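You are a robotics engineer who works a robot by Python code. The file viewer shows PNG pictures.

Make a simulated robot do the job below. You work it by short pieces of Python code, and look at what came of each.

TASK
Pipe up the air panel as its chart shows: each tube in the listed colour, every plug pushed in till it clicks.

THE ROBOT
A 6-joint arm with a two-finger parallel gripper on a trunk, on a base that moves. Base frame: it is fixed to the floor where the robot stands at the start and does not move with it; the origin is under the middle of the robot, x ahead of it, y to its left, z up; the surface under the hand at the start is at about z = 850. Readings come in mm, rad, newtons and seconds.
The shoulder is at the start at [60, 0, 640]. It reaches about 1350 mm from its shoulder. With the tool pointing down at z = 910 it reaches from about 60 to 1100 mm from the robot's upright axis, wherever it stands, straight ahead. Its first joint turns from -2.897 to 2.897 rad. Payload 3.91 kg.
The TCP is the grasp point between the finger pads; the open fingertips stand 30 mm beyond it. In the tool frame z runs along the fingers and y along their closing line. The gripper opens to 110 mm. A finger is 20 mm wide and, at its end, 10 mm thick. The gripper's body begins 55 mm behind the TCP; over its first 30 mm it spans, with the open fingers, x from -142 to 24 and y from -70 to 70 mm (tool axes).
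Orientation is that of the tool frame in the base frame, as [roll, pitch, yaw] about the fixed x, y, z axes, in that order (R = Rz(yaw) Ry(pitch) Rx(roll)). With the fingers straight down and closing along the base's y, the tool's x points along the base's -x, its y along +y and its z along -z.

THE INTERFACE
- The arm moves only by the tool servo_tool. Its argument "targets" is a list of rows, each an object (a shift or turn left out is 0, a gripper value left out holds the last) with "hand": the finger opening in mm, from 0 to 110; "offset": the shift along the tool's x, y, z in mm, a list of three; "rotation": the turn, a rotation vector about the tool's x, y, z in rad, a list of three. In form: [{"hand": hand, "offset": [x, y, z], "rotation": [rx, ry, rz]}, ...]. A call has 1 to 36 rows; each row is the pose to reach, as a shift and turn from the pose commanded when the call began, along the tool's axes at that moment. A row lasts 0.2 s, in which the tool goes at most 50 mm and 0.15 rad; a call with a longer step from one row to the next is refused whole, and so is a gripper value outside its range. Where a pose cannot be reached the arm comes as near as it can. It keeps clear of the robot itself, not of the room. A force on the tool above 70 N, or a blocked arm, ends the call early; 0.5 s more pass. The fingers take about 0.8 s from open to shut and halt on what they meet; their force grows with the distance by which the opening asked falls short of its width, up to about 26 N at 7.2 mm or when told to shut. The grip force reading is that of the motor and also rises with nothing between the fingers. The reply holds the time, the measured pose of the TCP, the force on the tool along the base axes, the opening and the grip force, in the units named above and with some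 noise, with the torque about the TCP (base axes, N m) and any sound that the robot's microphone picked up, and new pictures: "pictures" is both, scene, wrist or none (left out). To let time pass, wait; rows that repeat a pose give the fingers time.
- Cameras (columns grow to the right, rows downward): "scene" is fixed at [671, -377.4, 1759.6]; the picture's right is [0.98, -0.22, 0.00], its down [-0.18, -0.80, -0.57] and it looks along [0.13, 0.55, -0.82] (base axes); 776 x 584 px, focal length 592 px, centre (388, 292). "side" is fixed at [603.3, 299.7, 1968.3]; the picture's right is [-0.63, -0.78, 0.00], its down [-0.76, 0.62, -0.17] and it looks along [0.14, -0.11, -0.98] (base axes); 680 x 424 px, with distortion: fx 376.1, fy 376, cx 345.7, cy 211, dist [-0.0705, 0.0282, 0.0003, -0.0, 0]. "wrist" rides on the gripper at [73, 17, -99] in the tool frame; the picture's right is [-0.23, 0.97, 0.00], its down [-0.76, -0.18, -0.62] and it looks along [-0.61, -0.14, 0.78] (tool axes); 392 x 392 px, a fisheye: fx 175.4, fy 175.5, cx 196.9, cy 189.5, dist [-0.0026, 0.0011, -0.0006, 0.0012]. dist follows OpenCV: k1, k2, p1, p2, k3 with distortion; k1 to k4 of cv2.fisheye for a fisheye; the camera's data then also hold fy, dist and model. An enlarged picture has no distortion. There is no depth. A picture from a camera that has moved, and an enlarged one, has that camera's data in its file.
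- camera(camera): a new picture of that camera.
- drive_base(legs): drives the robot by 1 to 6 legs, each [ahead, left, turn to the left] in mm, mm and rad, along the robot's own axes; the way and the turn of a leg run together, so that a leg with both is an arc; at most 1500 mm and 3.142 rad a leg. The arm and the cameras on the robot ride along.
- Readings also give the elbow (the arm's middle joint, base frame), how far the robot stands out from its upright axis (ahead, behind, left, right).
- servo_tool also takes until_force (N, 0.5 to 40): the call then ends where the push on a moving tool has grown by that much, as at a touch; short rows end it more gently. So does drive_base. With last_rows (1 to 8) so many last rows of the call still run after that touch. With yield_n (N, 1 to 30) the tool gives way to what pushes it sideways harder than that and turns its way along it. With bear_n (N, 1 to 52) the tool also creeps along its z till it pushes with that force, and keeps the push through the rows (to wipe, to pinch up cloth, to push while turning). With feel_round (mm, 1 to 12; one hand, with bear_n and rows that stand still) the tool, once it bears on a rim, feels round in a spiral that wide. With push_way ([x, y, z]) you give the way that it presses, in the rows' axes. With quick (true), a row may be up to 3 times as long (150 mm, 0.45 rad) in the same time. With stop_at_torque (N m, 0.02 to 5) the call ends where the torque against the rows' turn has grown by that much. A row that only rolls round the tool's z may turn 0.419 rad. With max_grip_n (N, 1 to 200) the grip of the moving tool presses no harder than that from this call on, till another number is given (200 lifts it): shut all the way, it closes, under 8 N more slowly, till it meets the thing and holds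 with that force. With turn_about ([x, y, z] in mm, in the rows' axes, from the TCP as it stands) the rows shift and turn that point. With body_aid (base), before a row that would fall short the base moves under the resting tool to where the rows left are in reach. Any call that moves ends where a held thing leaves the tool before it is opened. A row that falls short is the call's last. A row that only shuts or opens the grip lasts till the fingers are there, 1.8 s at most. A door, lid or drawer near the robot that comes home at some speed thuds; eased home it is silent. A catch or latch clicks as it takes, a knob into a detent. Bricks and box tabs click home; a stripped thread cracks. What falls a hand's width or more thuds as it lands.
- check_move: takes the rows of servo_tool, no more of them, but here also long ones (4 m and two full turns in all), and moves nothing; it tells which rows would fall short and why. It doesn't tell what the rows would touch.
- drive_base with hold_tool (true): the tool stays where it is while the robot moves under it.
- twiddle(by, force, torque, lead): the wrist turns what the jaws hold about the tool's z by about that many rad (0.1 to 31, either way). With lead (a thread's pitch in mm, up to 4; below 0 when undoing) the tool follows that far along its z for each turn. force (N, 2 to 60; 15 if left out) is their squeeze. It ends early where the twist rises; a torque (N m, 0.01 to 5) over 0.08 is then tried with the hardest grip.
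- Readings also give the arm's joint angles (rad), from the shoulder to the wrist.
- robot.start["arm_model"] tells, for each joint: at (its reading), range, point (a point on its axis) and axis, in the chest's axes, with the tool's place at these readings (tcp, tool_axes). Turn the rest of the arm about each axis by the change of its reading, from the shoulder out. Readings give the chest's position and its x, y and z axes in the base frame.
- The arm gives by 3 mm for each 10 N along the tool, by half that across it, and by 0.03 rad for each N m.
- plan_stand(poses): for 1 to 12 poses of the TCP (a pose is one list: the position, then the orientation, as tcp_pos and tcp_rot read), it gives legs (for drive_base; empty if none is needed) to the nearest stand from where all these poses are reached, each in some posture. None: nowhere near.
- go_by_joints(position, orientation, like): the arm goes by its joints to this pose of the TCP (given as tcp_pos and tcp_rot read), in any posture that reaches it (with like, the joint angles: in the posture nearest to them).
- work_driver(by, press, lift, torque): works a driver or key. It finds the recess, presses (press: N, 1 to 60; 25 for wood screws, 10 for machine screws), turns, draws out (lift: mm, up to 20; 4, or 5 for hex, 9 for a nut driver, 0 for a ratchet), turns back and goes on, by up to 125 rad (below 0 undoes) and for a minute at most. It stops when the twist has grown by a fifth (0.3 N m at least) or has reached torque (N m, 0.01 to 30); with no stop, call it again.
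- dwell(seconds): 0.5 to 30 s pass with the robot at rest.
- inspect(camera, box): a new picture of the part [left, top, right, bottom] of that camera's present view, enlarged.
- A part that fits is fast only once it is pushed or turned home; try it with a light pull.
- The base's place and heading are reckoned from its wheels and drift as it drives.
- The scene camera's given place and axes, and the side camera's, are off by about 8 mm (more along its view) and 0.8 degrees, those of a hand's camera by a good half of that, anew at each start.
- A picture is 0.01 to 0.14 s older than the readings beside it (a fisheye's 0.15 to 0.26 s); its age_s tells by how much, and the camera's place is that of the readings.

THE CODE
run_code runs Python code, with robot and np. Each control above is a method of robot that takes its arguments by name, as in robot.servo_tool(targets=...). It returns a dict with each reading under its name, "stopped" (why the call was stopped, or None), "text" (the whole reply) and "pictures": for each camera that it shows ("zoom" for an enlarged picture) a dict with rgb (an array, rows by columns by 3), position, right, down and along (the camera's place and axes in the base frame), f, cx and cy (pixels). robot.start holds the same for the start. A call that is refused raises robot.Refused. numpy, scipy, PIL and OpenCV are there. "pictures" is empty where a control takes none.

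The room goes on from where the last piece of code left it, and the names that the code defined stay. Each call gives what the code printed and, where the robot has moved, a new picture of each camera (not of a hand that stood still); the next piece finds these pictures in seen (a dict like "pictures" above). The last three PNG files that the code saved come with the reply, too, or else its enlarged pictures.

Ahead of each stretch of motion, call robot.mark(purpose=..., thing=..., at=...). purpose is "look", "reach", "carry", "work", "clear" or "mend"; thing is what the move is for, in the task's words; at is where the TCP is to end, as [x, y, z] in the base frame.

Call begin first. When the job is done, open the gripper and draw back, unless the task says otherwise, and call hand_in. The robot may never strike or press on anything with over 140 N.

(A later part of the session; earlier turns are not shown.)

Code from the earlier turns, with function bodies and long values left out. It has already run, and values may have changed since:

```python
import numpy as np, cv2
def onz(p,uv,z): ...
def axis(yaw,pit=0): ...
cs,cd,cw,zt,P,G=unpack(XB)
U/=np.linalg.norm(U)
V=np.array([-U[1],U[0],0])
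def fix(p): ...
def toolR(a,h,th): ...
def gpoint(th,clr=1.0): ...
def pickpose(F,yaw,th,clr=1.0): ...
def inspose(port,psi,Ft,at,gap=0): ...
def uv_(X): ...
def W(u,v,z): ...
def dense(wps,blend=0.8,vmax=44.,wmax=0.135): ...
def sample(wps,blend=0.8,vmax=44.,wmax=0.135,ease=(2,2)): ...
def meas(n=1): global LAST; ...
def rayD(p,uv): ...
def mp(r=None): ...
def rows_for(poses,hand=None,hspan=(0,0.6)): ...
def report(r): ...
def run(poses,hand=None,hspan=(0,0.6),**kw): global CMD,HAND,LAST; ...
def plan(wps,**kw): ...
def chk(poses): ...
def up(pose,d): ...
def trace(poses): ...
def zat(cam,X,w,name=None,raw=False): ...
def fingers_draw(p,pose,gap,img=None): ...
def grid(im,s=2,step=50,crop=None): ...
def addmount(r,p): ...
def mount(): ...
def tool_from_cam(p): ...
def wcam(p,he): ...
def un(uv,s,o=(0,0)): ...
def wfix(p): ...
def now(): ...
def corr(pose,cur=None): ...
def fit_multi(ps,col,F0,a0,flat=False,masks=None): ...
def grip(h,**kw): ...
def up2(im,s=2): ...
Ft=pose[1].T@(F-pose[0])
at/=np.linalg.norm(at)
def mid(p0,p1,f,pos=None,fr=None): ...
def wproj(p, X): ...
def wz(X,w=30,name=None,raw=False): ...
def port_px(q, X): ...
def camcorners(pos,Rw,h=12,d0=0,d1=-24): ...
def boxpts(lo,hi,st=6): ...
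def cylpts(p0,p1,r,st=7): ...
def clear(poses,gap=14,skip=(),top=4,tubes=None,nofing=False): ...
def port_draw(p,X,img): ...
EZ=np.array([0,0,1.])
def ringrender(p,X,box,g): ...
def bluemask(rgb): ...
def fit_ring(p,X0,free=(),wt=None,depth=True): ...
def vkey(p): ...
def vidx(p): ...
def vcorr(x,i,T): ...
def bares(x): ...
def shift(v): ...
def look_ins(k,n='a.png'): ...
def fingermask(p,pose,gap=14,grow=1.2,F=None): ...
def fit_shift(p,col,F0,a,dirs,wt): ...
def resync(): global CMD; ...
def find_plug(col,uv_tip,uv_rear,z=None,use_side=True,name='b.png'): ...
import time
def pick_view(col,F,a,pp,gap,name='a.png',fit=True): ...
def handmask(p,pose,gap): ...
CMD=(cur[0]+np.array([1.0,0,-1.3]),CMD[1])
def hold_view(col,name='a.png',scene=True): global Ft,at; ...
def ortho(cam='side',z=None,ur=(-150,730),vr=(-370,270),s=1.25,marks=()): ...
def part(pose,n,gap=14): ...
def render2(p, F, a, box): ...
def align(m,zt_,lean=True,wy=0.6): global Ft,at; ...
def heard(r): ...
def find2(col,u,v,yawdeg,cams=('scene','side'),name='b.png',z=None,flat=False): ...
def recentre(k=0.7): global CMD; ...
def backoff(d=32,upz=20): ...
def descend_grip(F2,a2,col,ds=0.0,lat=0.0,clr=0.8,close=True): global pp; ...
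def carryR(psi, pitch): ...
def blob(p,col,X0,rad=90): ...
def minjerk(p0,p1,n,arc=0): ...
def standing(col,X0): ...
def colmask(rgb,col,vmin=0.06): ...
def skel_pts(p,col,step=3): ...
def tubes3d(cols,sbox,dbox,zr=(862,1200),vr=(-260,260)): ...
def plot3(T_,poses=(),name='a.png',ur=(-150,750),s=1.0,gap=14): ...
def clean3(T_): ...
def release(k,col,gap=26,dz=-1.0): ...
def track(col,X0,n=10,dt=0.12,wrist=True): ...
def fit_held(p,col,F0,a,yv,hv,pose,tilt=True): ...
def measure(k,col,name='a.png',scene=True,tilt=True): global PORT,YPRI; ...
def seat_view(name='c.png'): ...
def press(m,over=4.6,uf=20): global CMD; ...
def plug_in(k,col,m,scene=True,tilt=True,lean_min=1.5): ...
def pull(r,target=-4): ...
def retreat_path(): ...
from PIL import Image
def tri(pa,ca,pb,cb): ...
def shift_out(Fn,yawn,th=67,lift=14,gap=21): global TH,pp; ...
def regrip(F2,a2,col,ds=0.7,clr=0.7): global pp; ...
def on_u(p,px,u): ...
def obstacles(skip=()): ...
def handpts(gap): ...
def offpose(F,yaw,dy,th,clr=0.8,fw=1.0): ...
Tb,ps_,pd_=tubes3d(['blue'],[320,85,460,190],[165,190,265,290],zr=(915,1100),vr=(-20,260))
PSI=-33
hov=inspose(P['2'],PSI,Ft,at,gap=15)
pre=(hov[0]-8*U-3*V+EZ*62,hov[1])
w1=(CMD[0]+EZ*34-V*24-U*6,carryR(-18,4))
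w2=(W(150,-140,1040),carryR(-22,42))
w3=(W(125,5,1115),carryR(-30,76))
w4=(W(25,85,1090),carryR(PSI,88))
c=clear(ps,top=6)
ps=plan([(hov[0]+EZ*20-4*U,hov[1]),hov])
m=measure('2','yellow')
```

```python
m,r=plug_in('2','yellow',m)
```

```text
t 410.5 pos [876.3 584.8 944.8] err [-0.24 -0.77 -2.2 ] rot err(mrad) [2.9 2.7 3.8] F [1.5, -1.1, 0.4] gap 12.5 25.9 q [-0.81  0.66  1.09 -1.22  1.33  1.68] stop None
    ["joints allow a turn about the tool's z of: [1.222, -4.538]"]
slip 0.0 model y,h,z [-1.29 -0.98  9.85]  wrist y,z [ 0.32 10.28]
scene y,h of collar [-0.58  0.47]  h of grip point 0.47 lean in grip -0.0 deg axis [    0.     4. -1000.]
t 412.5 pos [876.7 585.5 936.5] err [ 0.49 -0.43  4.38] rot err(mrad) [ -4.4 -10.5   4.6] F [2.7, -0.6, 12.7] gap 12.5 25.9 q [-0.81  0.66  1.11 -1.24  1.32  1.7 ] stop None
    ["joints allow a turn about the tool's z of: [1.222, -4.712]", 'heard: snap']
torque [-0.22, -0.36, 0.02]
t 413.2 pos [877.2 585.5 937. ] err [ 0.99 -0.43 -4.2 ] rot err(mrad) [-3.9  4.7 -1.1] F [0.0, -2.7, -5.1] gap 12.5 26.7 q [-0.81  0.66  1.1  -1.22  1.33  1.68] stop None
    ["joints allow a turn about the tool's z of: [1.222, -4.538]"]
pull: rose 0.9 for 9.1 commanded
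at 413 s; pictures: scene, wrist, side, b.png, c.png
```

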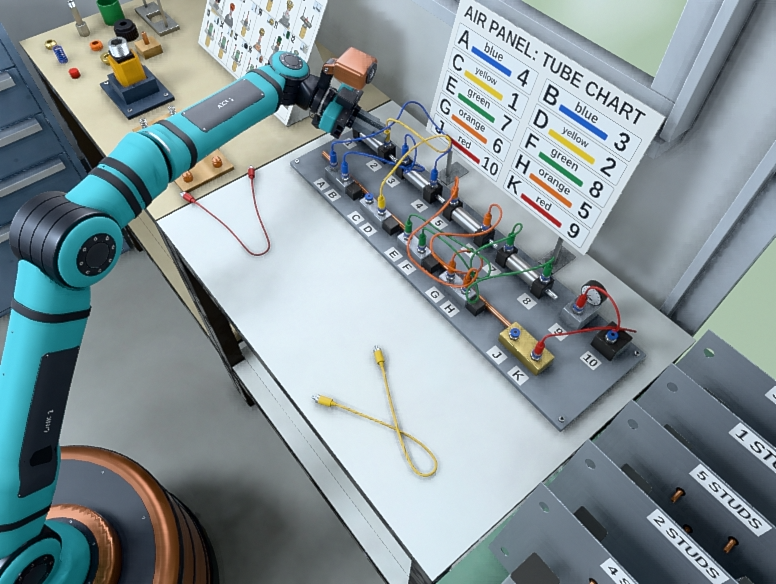

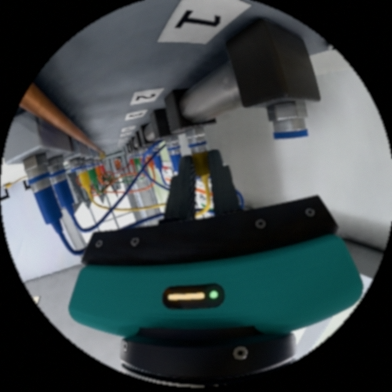

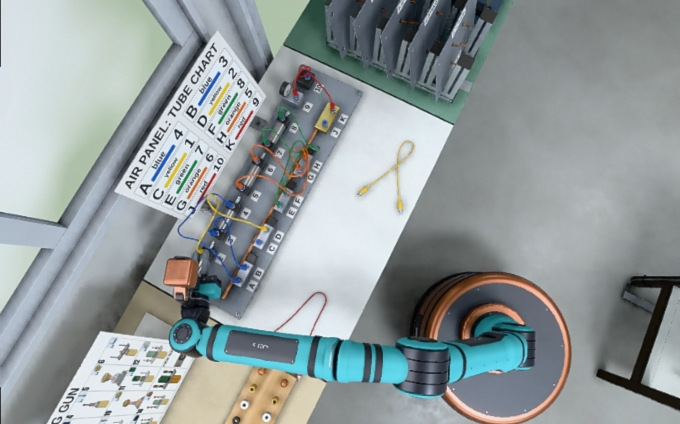

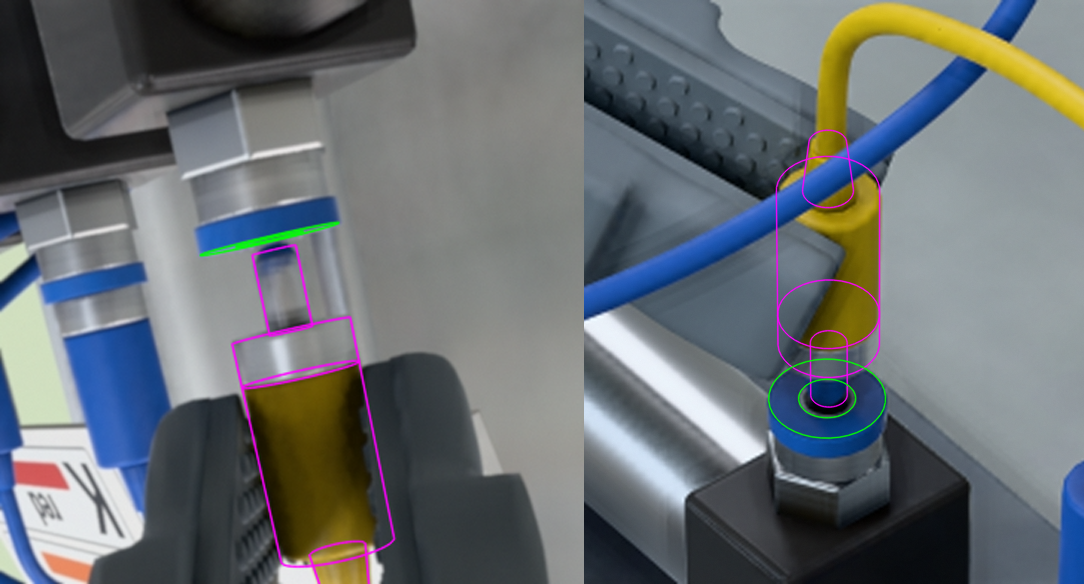

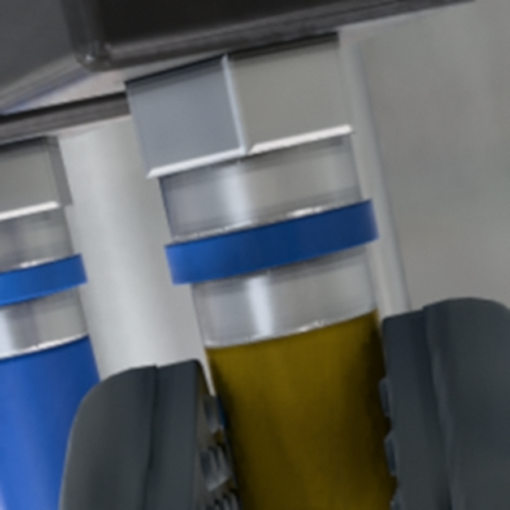

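```python
Fo,ao=find_plug('yellow',(314,397),(333,403),name='a.png')
F,a=find_plug('yellow',(377,346),(381,363)); F[2]=zt+7
yaw=np.arctan2(a[1],a[0]); TH=66
pp=pickpose(F,yaw,TH,0.8); print(clear([pp],gap=25,top=4))
zt_=CMD[1][:,2]
b1=(CMD[0]-zt_*24+EZ*14,CMD[1]); b2=(CMD[0]-zt_*26+EZ*110-V*12,CMD[1])
w2=(W(90,-90,1090),mid(CMD,pp,0.4)[1])
w3=(W(290,-205,1020),mid(CMD,pp,0.85)[1])
ps=plan([b1,b2,w2,w3,up(pp,62),up(pp,18)]); Q=trace(ps)
T3,_,_=tubes3d(['green','orange'],[400,175,600,340],[225,90,320,215])
T3={k:v[(v[:,2]<1060)] for k,v in T3.items()}
print(clear(ps,gap=25,skip=('2',),tubes=T3,top=7))
Image.fromarray(zat('scene',W(480,-260,zt),70)['rgb']).save('c.png')
```

```text
F [649.87  55.38 857.28] uv [ 391.83 -319.48  857.28] yaw 147.0 pitch -0.5
F [766.94 118.85 857.21] uv [ 382.15 -186.67  857.21] yaw 90.8 pitch -0.3
[('fing', 'table', 0.8, 0), ('orange', 'table', 22.1, 0)]
n 21 qmin [-0.84  0.11  0.95 -1.22  1.29  1.44] qmax [-0.02  0.67  1.66  0.44  1.48  1.75] max step [0.08 0.06 0.06 0.12 0.03 0.06]
[('fing', 'table', 18.8, 20), ('body', 'portA', 22.5, 0), ('fing', 'blk2', 33.9, 0), ('ball', 'sign', 36.7, 0), ('fing', 'cyl', 38.4, 0), ('body', 'port1', 38.8, 0), ('fing', 'port1', 41.7, 0)]
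at 413 s; pictures: a.png, b.png, c.png
```

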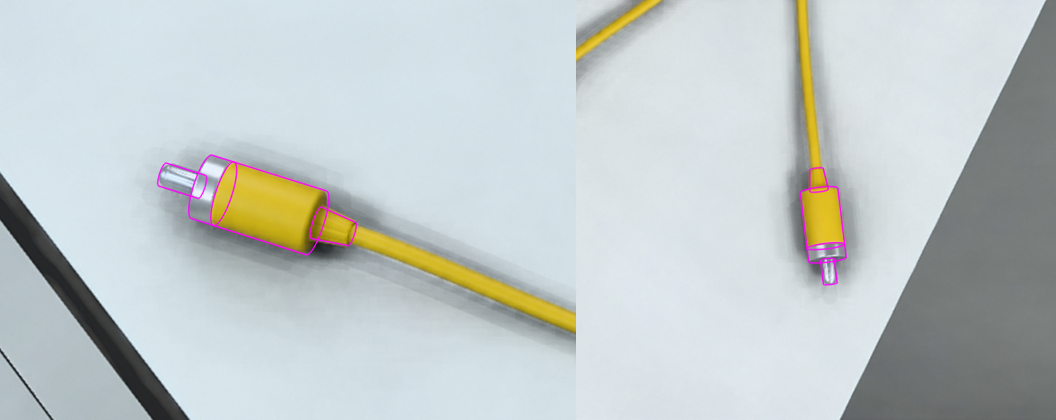

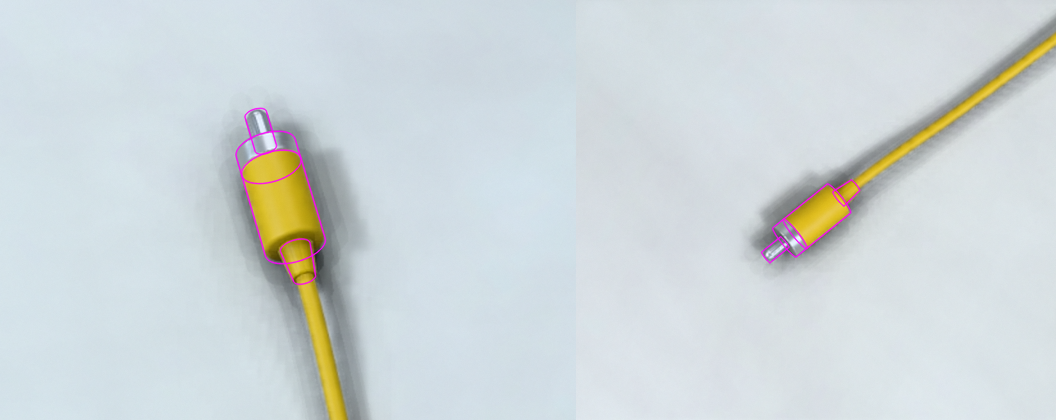

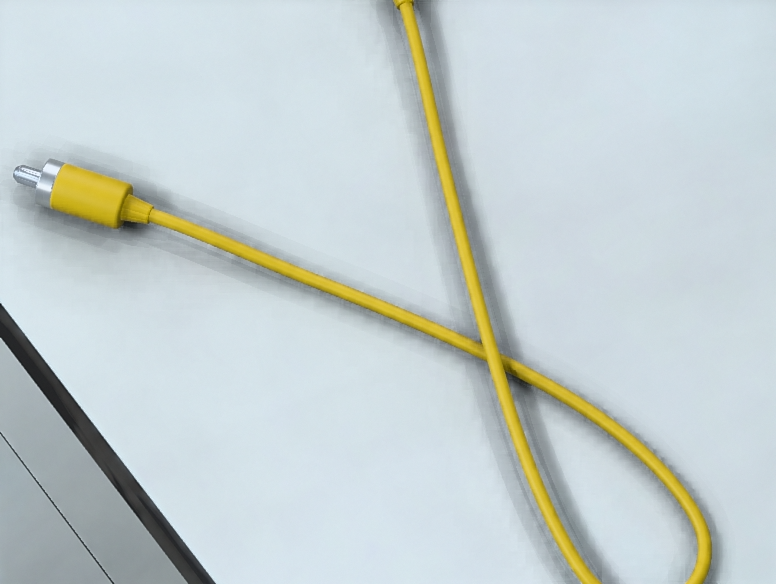

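```python
release('2','yellow',gap=24)
zt_=CMD[1][:,2]
b1=(CMD[0]-zt_*24+EZ*14,CMD[1]); b2=(CMD[0]-zt_*26+EZ*110-V*12,CMD[1])
ps=plan([b1,b2,w2,w3,up(pp,62),up(pp,18)])
robot.mark(purpose='reach',thing='plug of the second yellow tube',at=[float(v) for v in pp[0]])
r=run(ps,hand=27,hspan=(0.3,0.7))
F2,a2=pick_view('yellow',F,axis(yaw),pp,27,'a.png')
```

```text
t 414.9 pos [875.6 585.4 939.5] err [-0.61 -0.53 -0.7 ] rot err(mrad) [-2.   3.5  1.5] F [0.9, -0.3, -0.4] gap 23.9 0.0 q [-0.81  0.66  1.1  -1.22  1.33  1.68] stop None
    ["joints allow a turn about the tool's z of: [1.222, -4.538]"]
t 420.2 pos [768.9  95.3 899.3] err [ 1.62  1.09 -1.17] rot err(mrad) [ 0.1  0.5 -0.2] F [-0.1, 0.5, -0.4] gap 26.9 0.0 q [-0.02  0.21  1.66  0.44  1.29  1.45] stop None
    ["joints allow a turn about the tool's z of: [1.571, -4.363]"]
wrist sees plug at [0.23 0.54 0.  ] yaw 0.0
at 420 s; pictures: scene, wrist, side, a.png
```

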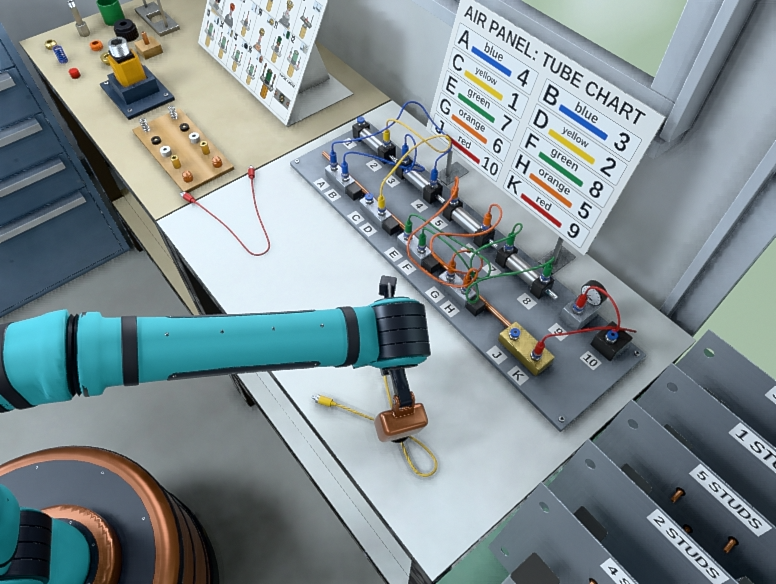

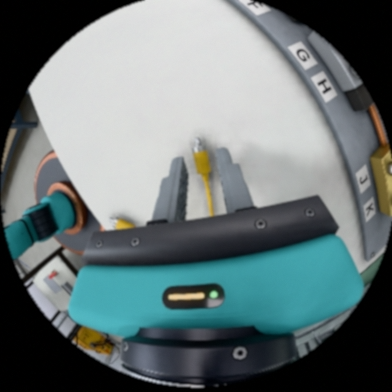

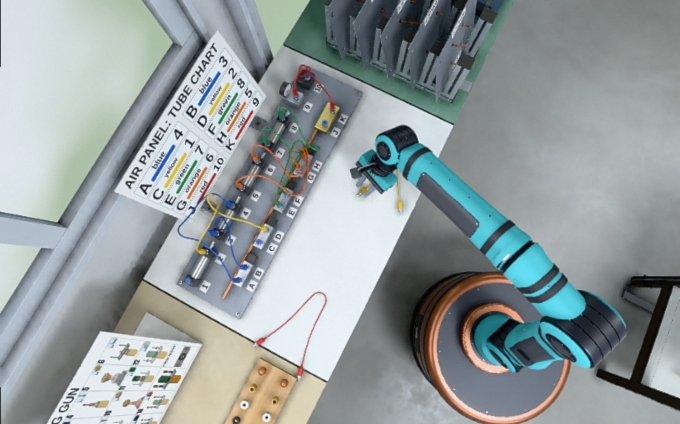

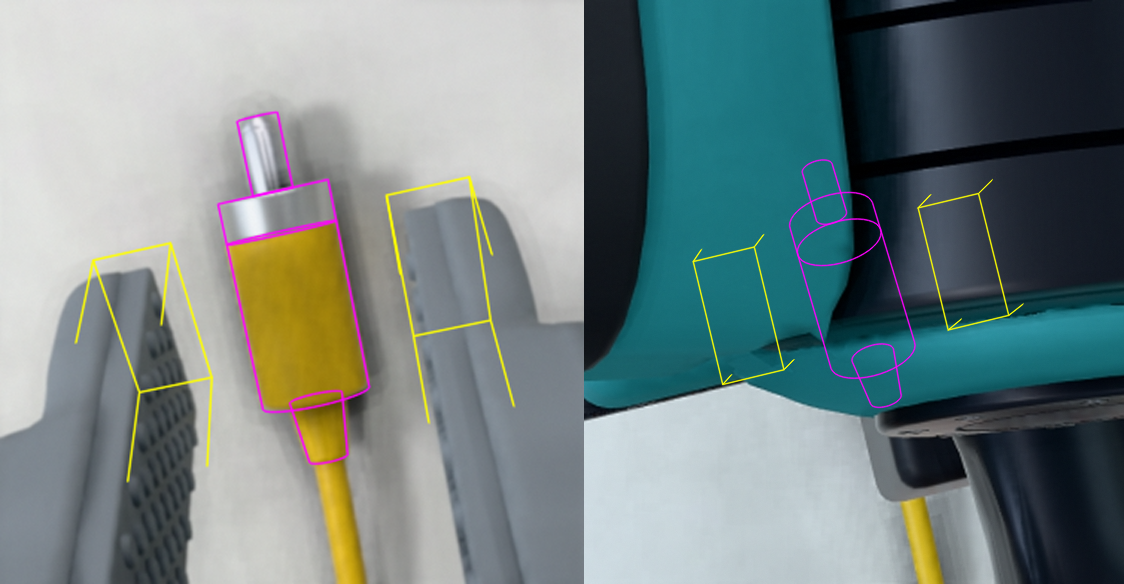

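```python
r=descend_grip(F2,a2,'yellow',ds=0.7,clr=0.7)
top=(W(175,-300,1238),carryR(-28,45))
ps=plan([(CMD[0]+EZ*50,carryR(-88,4)),(W(375,-235,1170),carryR(-62,32)),(W(300,-280,1235),carryR(-45,42)),top],vmax=36); Q=trace(ps); print(clear(ps,top=3))
robot.mark(purpose='carry',thing='yellow tube plug to port C',at=[float(v) for v in P['C']+[0,0,40]])
r=run(ps); time.sleep(0.4)
Image.fromarray(zat('scene',W(280,-250,950),190)['rgb']).save('b.png')
```

```text
t 421.2 pos [766.4  96.4 882. ] err [ 0.09  1.51 -0.91] rot err(mrad) [ 0.1  0.5 -0.2] F [0.6, 0.3, 1.0] gap 26.9 0.1 q [-0.02  0.21  1.69  0.44  1.26  1.43] stop None
    ["joints allow a turn about the tool's z of: [1.571, -4.363]"]
t 421.8 pos [766.3  96.7 881.6] err [-0.01  1.81 -1.31] rot err(mrad) [0.1 2.4 0.6] F [0.1, 0.2, 0.9] gap 12.9 26.1 q [-0.02  0.21  1.69  0.44  1.26  1.44] stop None
    ['mean force: [-0.13, 0.39, 0.15]', "joints allow a turn about the tool's z of: [1.571, -4.363]"]
s -0.9000000000000288 Ft [11.1   0.   33.43] nominal [12.15  0.   33.29] theta 66.08836517938117
n 17 qmin [-0.58 -0.03  1.24 -0.32  1.28  1.01] qmax [-0.02  0.22  1.67  0.42  1.72  1.48] max step [0.06 0.04 0.06 0.07 0.06 0.06]
[('fing', 'table', 12.9, 0), ('orange', 'table', 36.7, 0)]
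t 426.3 pos [ 578.2  260.  1236.9] err [-0.23 -1.03 -1.1 ] rot err(mrad) [-0.5  0.3 -2.1] F [-0.1, 0.9, 0.2] gap 12.9 25.7 q [-0.58 -0.04  1.33 -0.32  1.66  1.01] stop None
    ["joints allow a turn about the tool's z of: [1.92, -4.014]"]
at 426 s; pictures: scene, wrist, side, a.png, b.png
```

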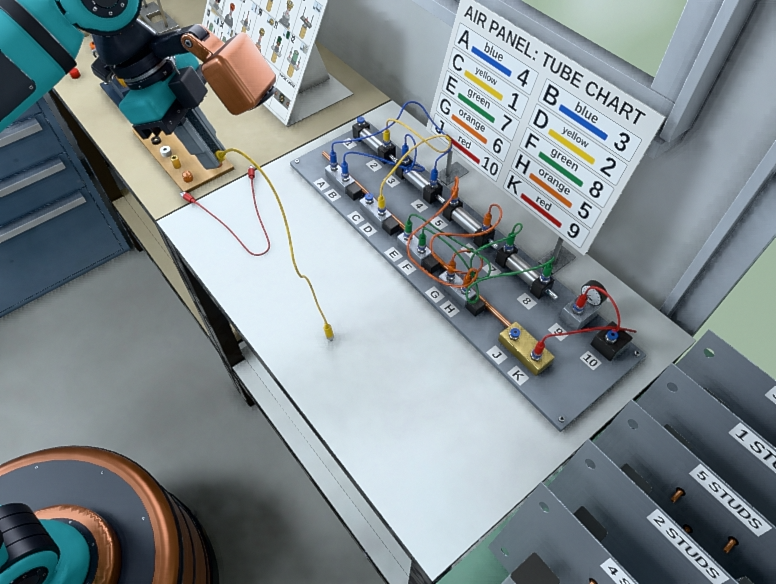

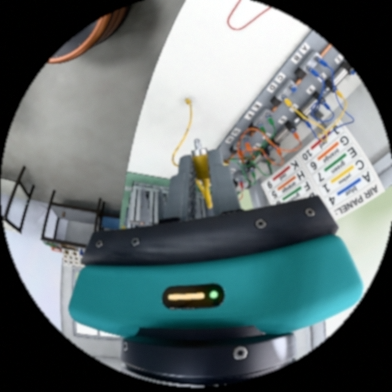

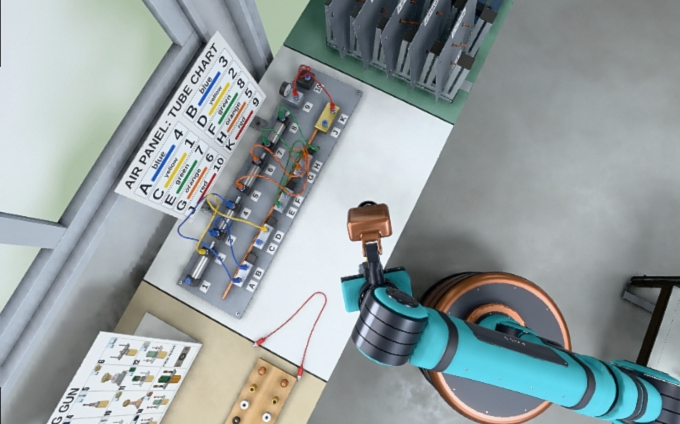

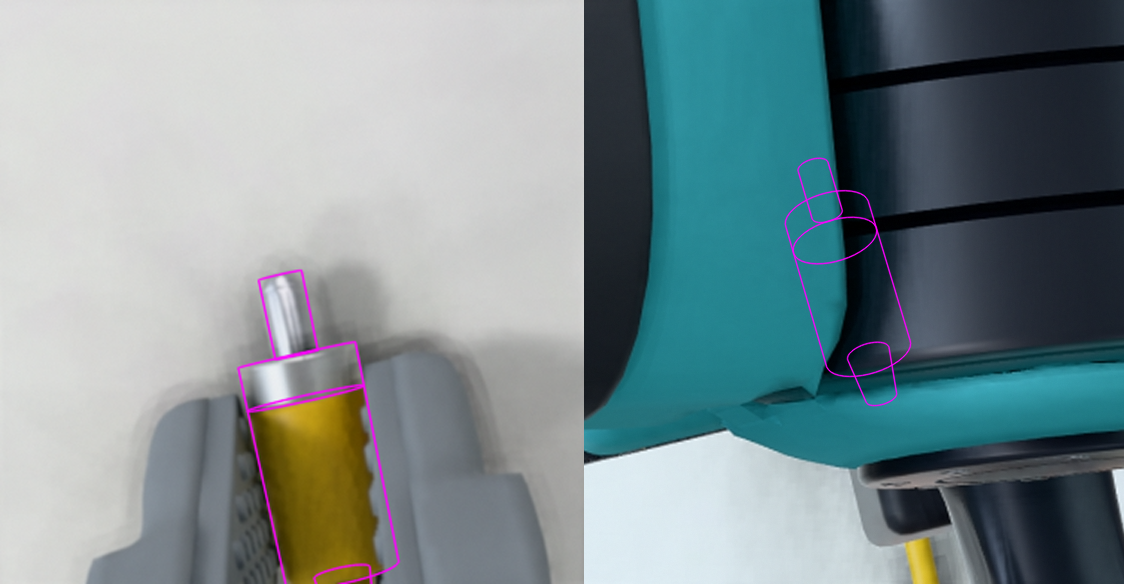

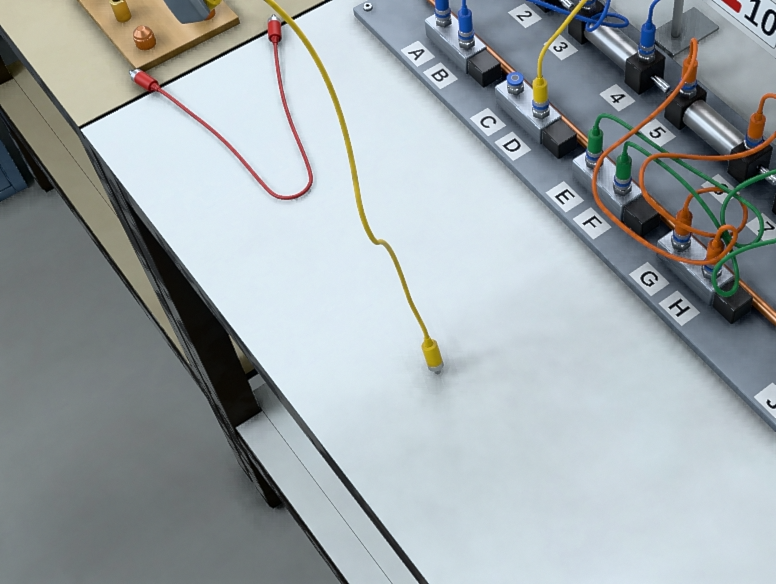

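```python
for PSI in (-8,-14,-20):
    print(PSI,clear([inspose(P['C'],PSI,Ft,at,gap=g) for g in (15,-2)],skip=('C',),gap=22,top=4))
PSI=-12
hov=inspose(P['C'],PSI,Ft,at,gap=15); hd=axis(np.radians(PSI))
pre=(hov[0]-hd*26+U*4+EZ*16,hov[1])
ps=plan([(W(140,-270,1140),carryR(-24,52)),(W(112,-215,1040),carryR(-18,64)),(W(90,-135,985),carryR(-14,78)),pre,(hov[0]-hd*4+EZ*4,hov[1]),hov],vmax=34); Q=trace(ps)
c=clear(ps,skip=('C',),top=4); print(c); assert min(x[2] for x in c)>6
r=run(ps); time.sleep(0.3)
m=measure('C','yellow')
```

```text
-8 [('fing', 'portD', 10.3, 0), ('fing', 'blkC', 14.4, 1), ('fing', 'blkD', 14.9, 1), ('fing', 'pipe', 21.1, 1)]
-14 [('fing', 'portD', 11.2, 0), ('fing', 'blkC', 14.4, 1), ('fing', 'blkD', 15.3, 1), ('body', 'portB', 17.4, 1)]
-20 [('body', 'portB', 10.4, 1), ('fing', 'portD', 12.3, 0), ('fing', 'blkC', 14.4, 1), ('body', 'portA', 15.2, 1)]
n 16 qmin [-0.75 -0.05  1.35 -1.36  0.84  1.02] qmax [-0.59  0.29  1.75 -0.33  1.63  1.75] max step [0.02 0.05 0.07 0.12 0.08 0.09]
[('fing', 'portD', 14.1, 15), ('body', 'portB', 26.6, 15), ('body', 'portA', 29.4, 15), ('fing', 'portB', 30.0, 15)]
t 430.5 pos [803.3 440.4 939.7] err [-0.42  0.45 -0.48] rot err(mrad) [-3.7  3.3  0.2] F [0.5, 0.7, 0.2] gap 12.9 25.7 q [-0.71  0.28  1.68 -1.35  0.84  1.74] stop None
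    ["joints allow a turn about the tool's z of: [1.222, -4.712]"]
slip -0.3 model y,h,z [-0.64  0.22 15.42]  wrist y,z [ 0.19 15.67]
scene y,h of collar [-0.13 -0.34]  h of grip point -0.08 lean in grip -0.9 deg axis [  -19.     2. -1000.]
at 431 s; pictures: scene, wrist, side, a.png
```

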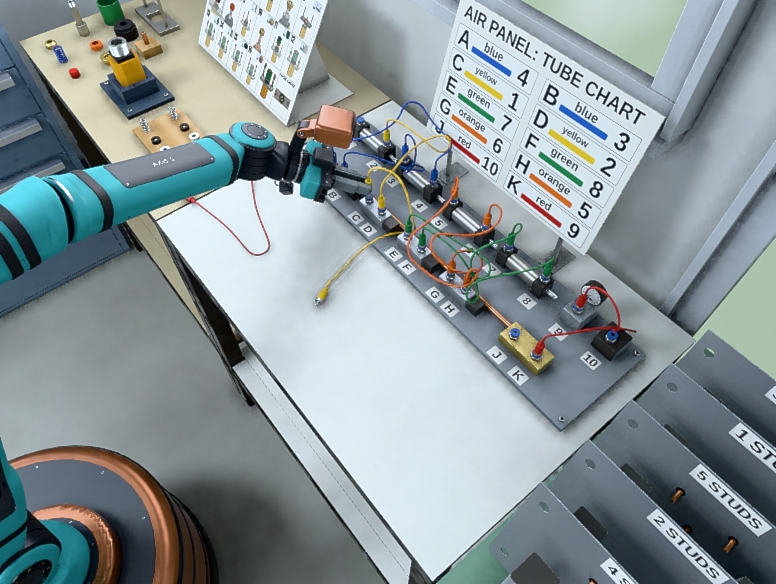

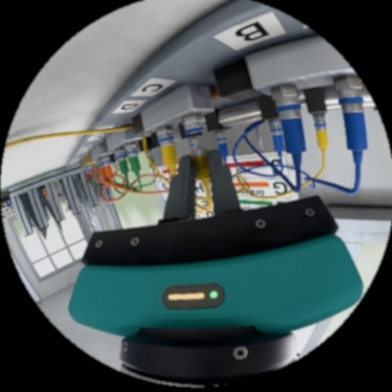

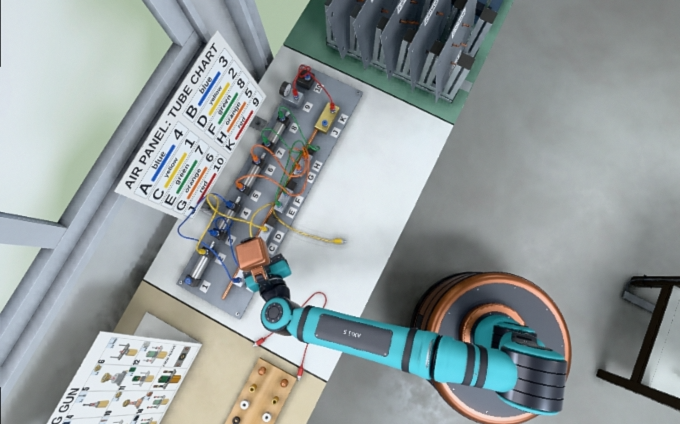

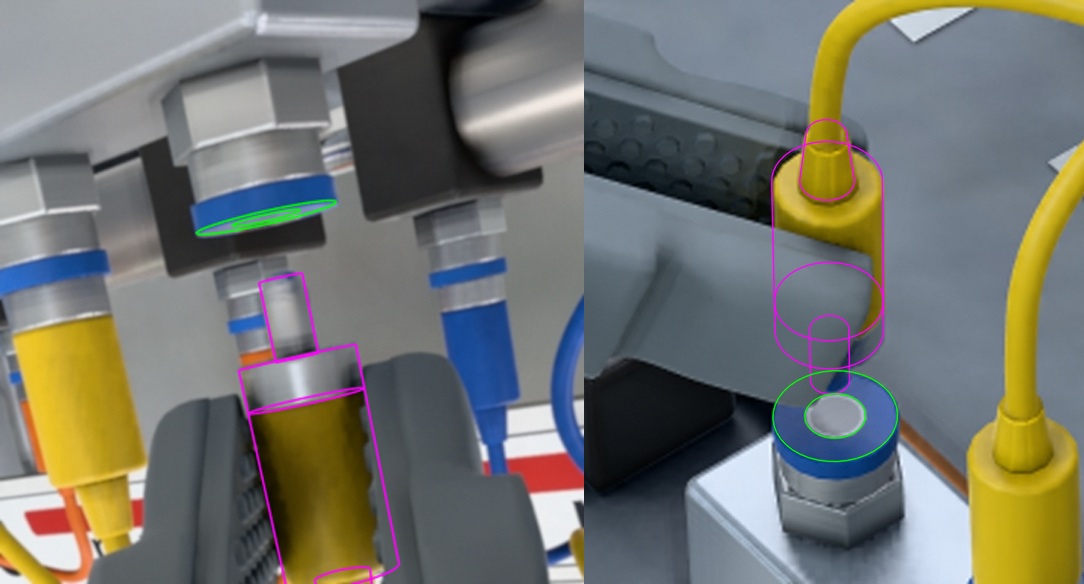

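```python
m,r=plug_in('C','yellow',m)
```

```text
t 431.9 pos [804.1 440.1 935.1] err [ 0.16  0.17 -0.41] rot err(mrad) [-3.7  3.3  0.2] F [0.2, 0.0, -0.5] gap 12.9 25.6 q [-0.71  0.29  1.69 -1.36  0.84  1.75] stop None
    ["joints allow a turn about the tool's z of: [1.222, -4.712]"]
slip 0.0 model y,h,z [-1.26  0.52 11.32]  wrist y,z [ 0.41 10.93]
scene y,h of collar [0.09 0.31]  h of grip point 0.31 lean in grip -0.0 deg axis [   -3.    -2. -1000.]
t 434.4 pos [802.9 440.  923.1] err [-0.69  0.19  3.12] rot err(mrad) [ -0.8 -12.6   1.1] F [2.1, 2.8, 12.7] gap 12.9 26.2 q [-0.71  0.29  1.71 -1.41  0.83  1.8 ] stop None
    ["joints allow a turn about the tool's z of: [1.222, -4.712]", 'heard: snap']
torque [-0.03, -0.39, 0.03]
t 435.2 pos [803.3 440.  923.6] err [-0.29  0.19 -4.05] rot err(mrad) [-0.9  2.7  4.6] F [0.5, 0.8, -4.2] gap 12.9 25.3 q [-0.71  0.29  1.7  -1.38  0.83  1.77] stop None
    ["joints allow a turn about the tool's z of: [1.222, -4.712]"]
pull: rose 1.0 for 7.7 commanded
at 435 s; pictures: scene, wrist, side, b.png, c.png
```

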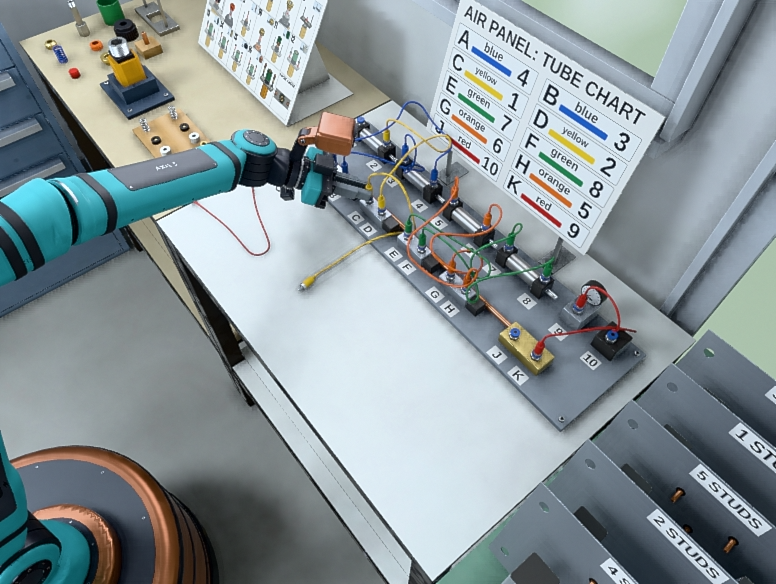

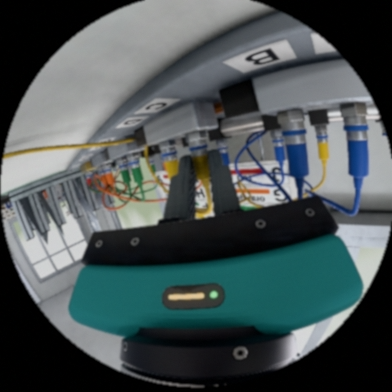

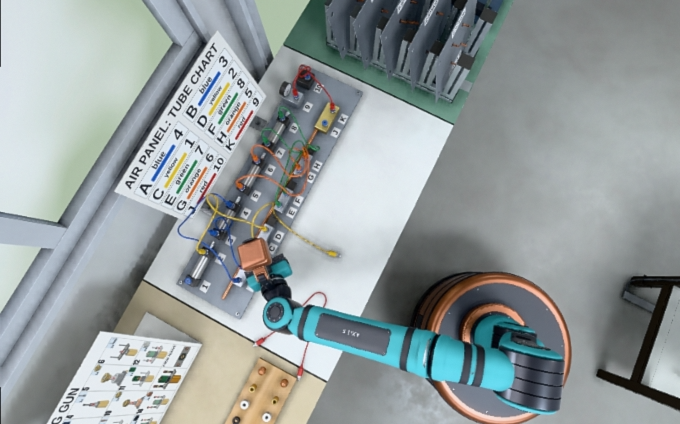

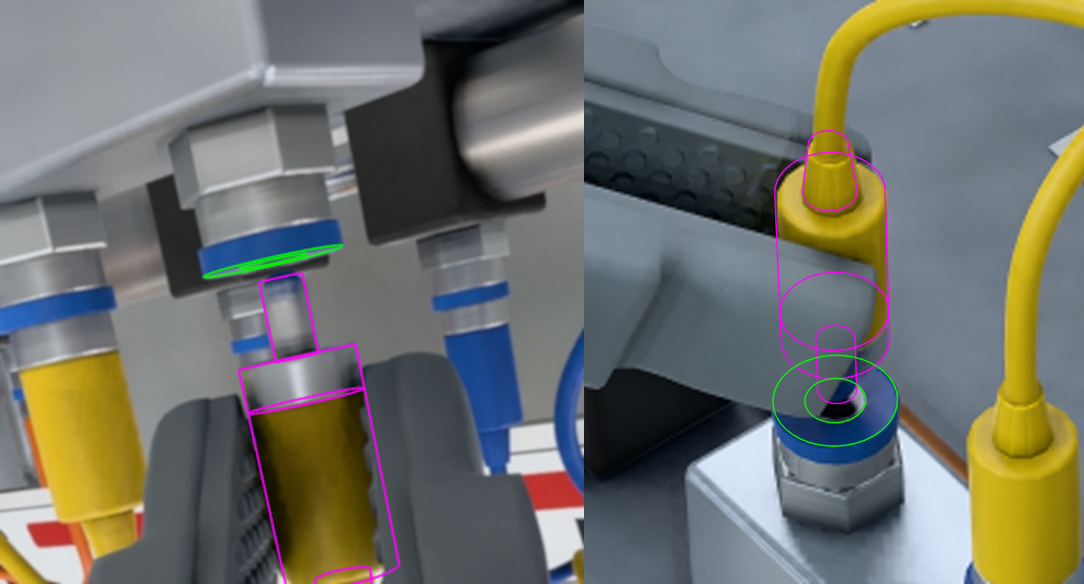

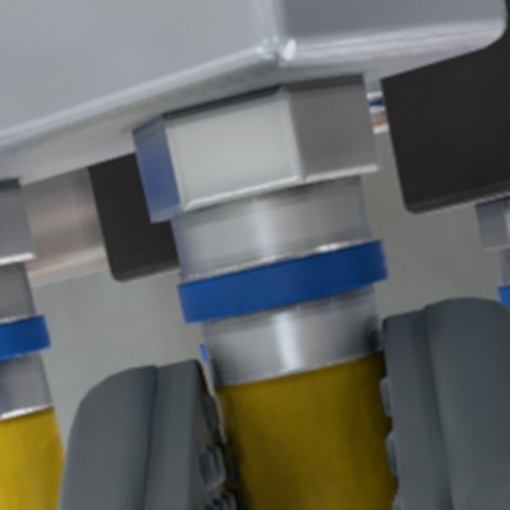

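```python
def locate(col,X0,rad=70):
    p=fix(zat('scene',X0,rad*1.3)); c=blob(p,col,X0,rad); return uv_(onz(p,c,zt+7)) if c is not None else None
for i in range(4): time.sleep(0.5); q=locate('yellow',W(195,-215,zt+7)); print(q)
F,a=find2('yellow',q[0],q[1]+2,-147); F[2]=zt+7
yaw=np.arctan2(a[1],a[0])
for th in (66,69,72):
    Ft_,at_=gpoint(th,0.7)
    print('TH',th,'port1',clear([inspose(P['1'],-8,Ft_,at_,gap=-1)],skip=('1',),top=2,nofing=True))
    for dy in (-10,0,10):
        print('   ',dy,clear([offpose(F,yaw,np.radians(dy),th,fw=0)],gap=25,top=3,nofing=True))
Image.fromarray(up2(zat('scene',W(180,0,920),85)['rgb'],1.2)).save('a.png')
Image.fromarray(up2(zat('side',W(190,-20,920),100)['rgb'],1.3)).save('c.png')
```

```text
None
None
None
None
Traceback (most recent call last):
  File "code161", line 4, in <module>
    F,a=find2('yellow',q[0],q[1]+2,-147); F[2]=zt+7
                       ~^^^
TypeError: 'NoneType' object is not subscriptable
at 435 s; pictures: 1066_zoom.png, 1067_zoom.png, 1068_zoom.png
```

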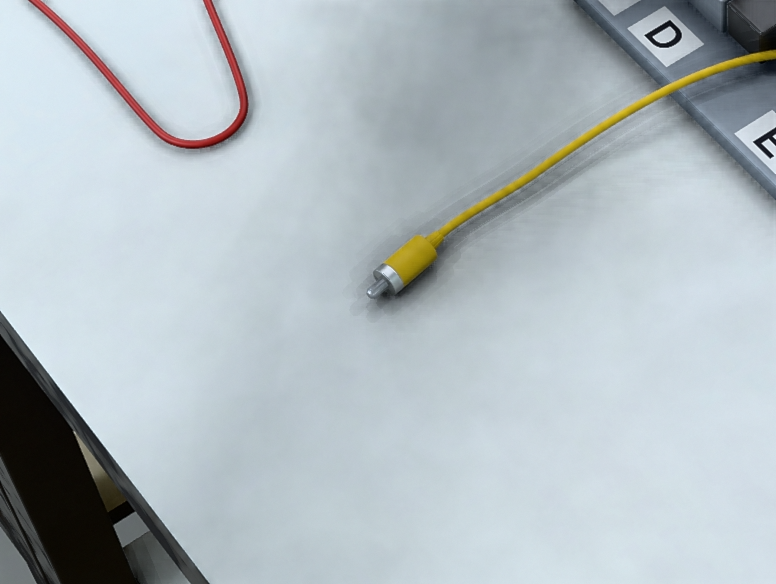

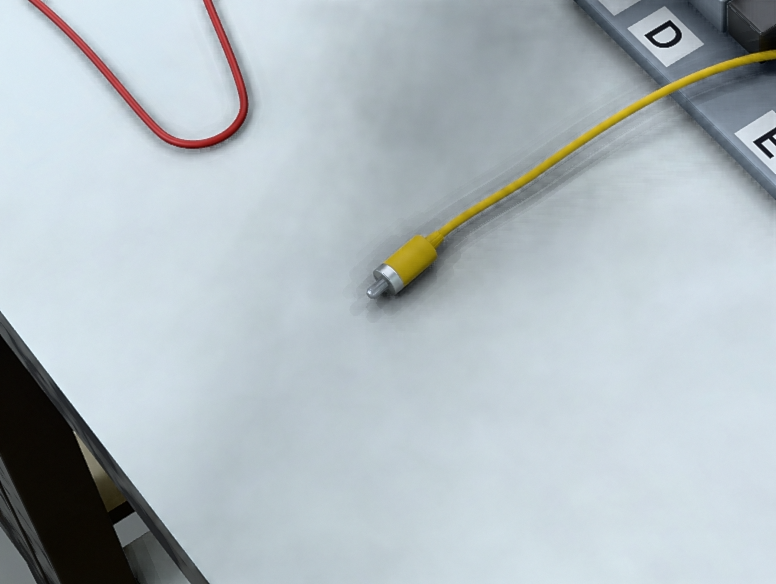

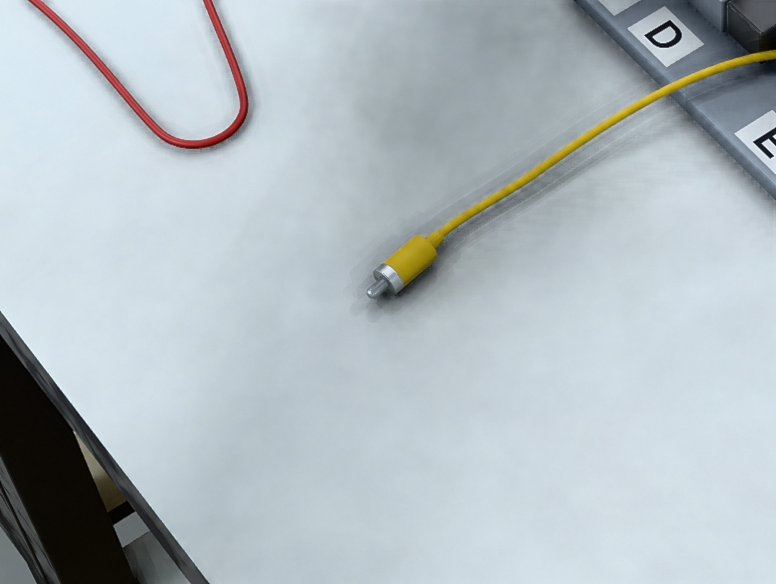

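```python
F,a=find2('yellow',192,-205,-147); F[2]=zt+7
yaw=np.arctan2(a[1],a[0])
for th in (66,69,72):
    Ft_,at_=gpoint(th,0.7)
    print('TH',th,'port1',clear([inspose(P['1'],-8,Ft_,at_,gap=-1)],skip=('1',),top=2,nofing=True))
    for dy in (-10,0,10):
        print('   ',dy,clear([offpose(F,yaw,np.radians(dy),th,fw=0)],gap=25,top=3,nofing=True))
Image.fromarray(up2(zat('scene',W(180,0,920),85)['rgb'],1.2)).save('a.png')
Image.fromarray(up2(zat('side',W(190,-20,920),100)['rgb'],1.3)).save('c.png')
```

```text
F [663.95 282.04 856.7 ] uv [ 191.03 -213.42  856.7 ] yaw -145.9 pitch -1.6
TH 66 port1 [('cam', 'side table', 36.6, 0), ('body', 'sign', 37.1, 0)]
    -10 [('orange', 'portD', 1.4, 0), ('orange', 'portE', 5.7, 0), ('orange', 'panel', 10.1, 0)]
    0 [('orange', 'portD', 2.1, 0), ('orange', 'panel', 10.1, 0), ('orange', 'blkD', 13.5, 0)]
    10 [('orange', 'portD', 0.6, 0), ('orange', 'panel', 10.1, 0), ('orange', 'blkD', 14.9, 0)]
TH 69 port1 [('cam', 'side table', 27.7, 0), ('body', 'sign', 35.6, 0)]
    -10 [('orange', 'portD', 8.4, 0), ('orange', 'portE', 10.2, 0), ('orange', 'panel', 18.0, 0)]
    0 [('orange', 'portD', 9.1, 0), ('orange', 'panel', 18.0, 0), ('orange', 'blkD', 18.5, 0)]
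    10 [('orange', 'portD', 7.3, 0), ('orange', 'panel', 18.0, 0), ('orange', 'blkD', 19.7, 0)]
TH 72 port1 [('cam', 'side table', 18.8, 0), ('cam', 'table', 28.6, 0)]
    -10 [('orange', 'portD', 15.7, 0), ('orange', 'portE', 16.8, 0), ('orange', 'panel', 25.9, 0)]
    0 [('orange', 'portD', 16.3, 0), ('orange', 'blkD', 22.8, 0), ('orange', 'panel', 25.9, 0)]
    10 [('orange', 'portD', 14.2, 0), ('orange', 'blkD', 23.9, 0), ('orange', 'panel', 25.9, 0)]
at 435 s; pictures: b.png, a.png, c.png
```

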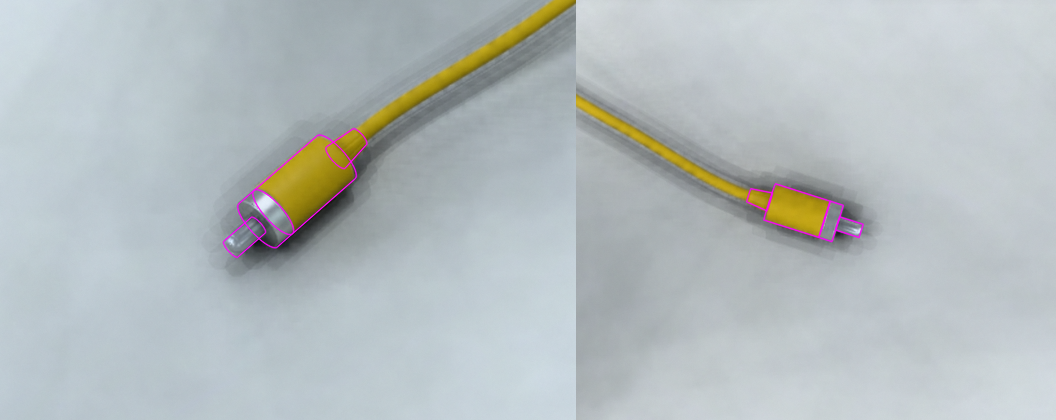

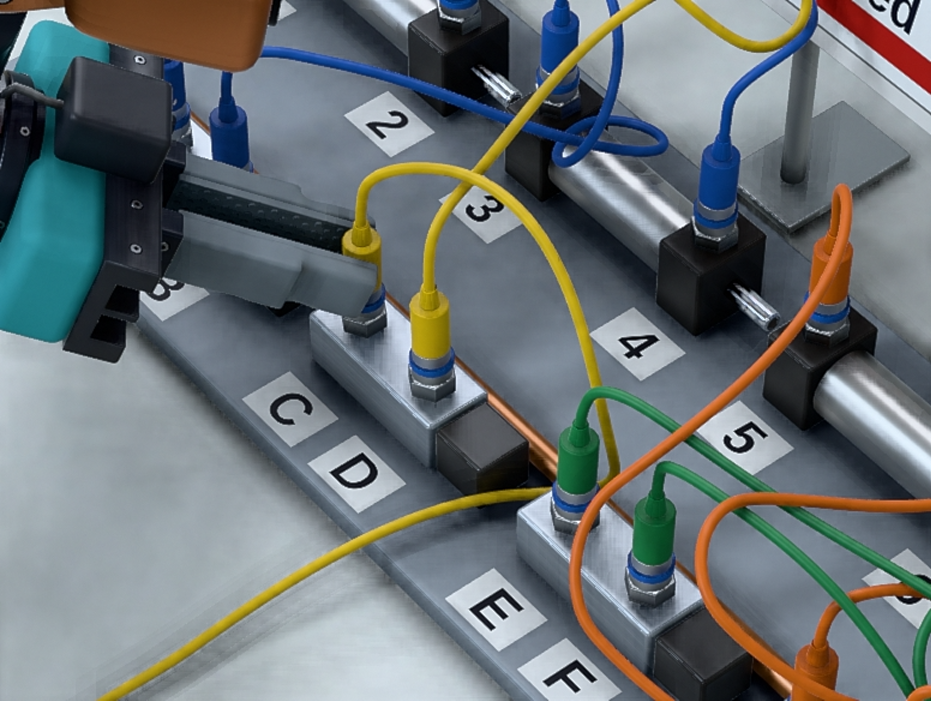

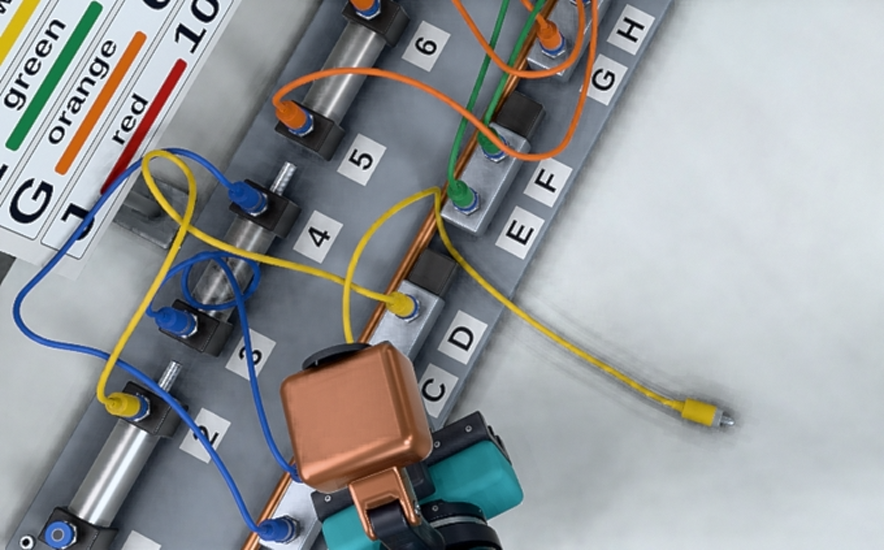

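```python
TH=69
pp=pickpose(F,yaw,TH,0.8)
release('C','yellow',gap=22)
bo=(CMD[0]-hd*34+EZ*14,CMD[1])
w2=(W(130,-165,975),mid(CMD,pp,0.5)[1])
ps=plan([bo,w2,(pp[0]+EZ*56-V*12,pp[1]),up(pp,18)]); Q=trace(ps)
c=clear(ps,gap=24,skip=('C',),top=5); print(c); assert min(x[2] for x in c)>8
robot.mark(purpose='reach',thing='other plug of the second yellow tube',at=[float(v) for v in pp[0]])
r=run(ps,hand=26,hspan=(0.3,0.7))
F2,a2=pick_view('yellow',F,axis(yaw),pp,26,'a.png')
```

```text
t 436.6 pos [802.6 439.7 924.5] err [-0.99 -0.11 -2.15] rot err(mrad) [-0.9  2.7  4.6] F [-1.6, -0.1, 0.3] gap 21.9 0.1 q [-0.71  0.29  1.7  -1.38  0.83  1.77] stop None
    ["joints allow a turn about the tool's z of: [1.222, -4.712]"]
n 17 qmin [-0.74  0.11  1.51 -1.37  0.81 -0.13] qmax [-0.46  0.31  1.73 -0.05  1.7   1.78] max step [0.03 0.04 0.03 0.18 0.1  0.22]
[('orange', 'portD', 15.6, 16), ('fing', 'table', 18.8, 16), ('fing', 'portD', 20.1, 0), ('fing', 'blkC', 21.8, 0), ('fing', 'blkB', 23.7, 0)]
t 440.6 pos [684.  295.  901.5] err [ 0.69 -0.15  0.92] rot err(mrad) [-0.4 -2.1  3.2] F [0.4, -0.1, 0.1] gap 26.0 0.0 q [-0.46  0.29  1.54 -0.05  1.67 -0.13] stop None
    ["joints allow a turn about the tool's z of: [3.142, -2.793]"]
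wrist sees plug at [-1.23 -0.7   0.  ] yaw 0.1
at 441 s; pictures: scene, wrist, side, a.png
```

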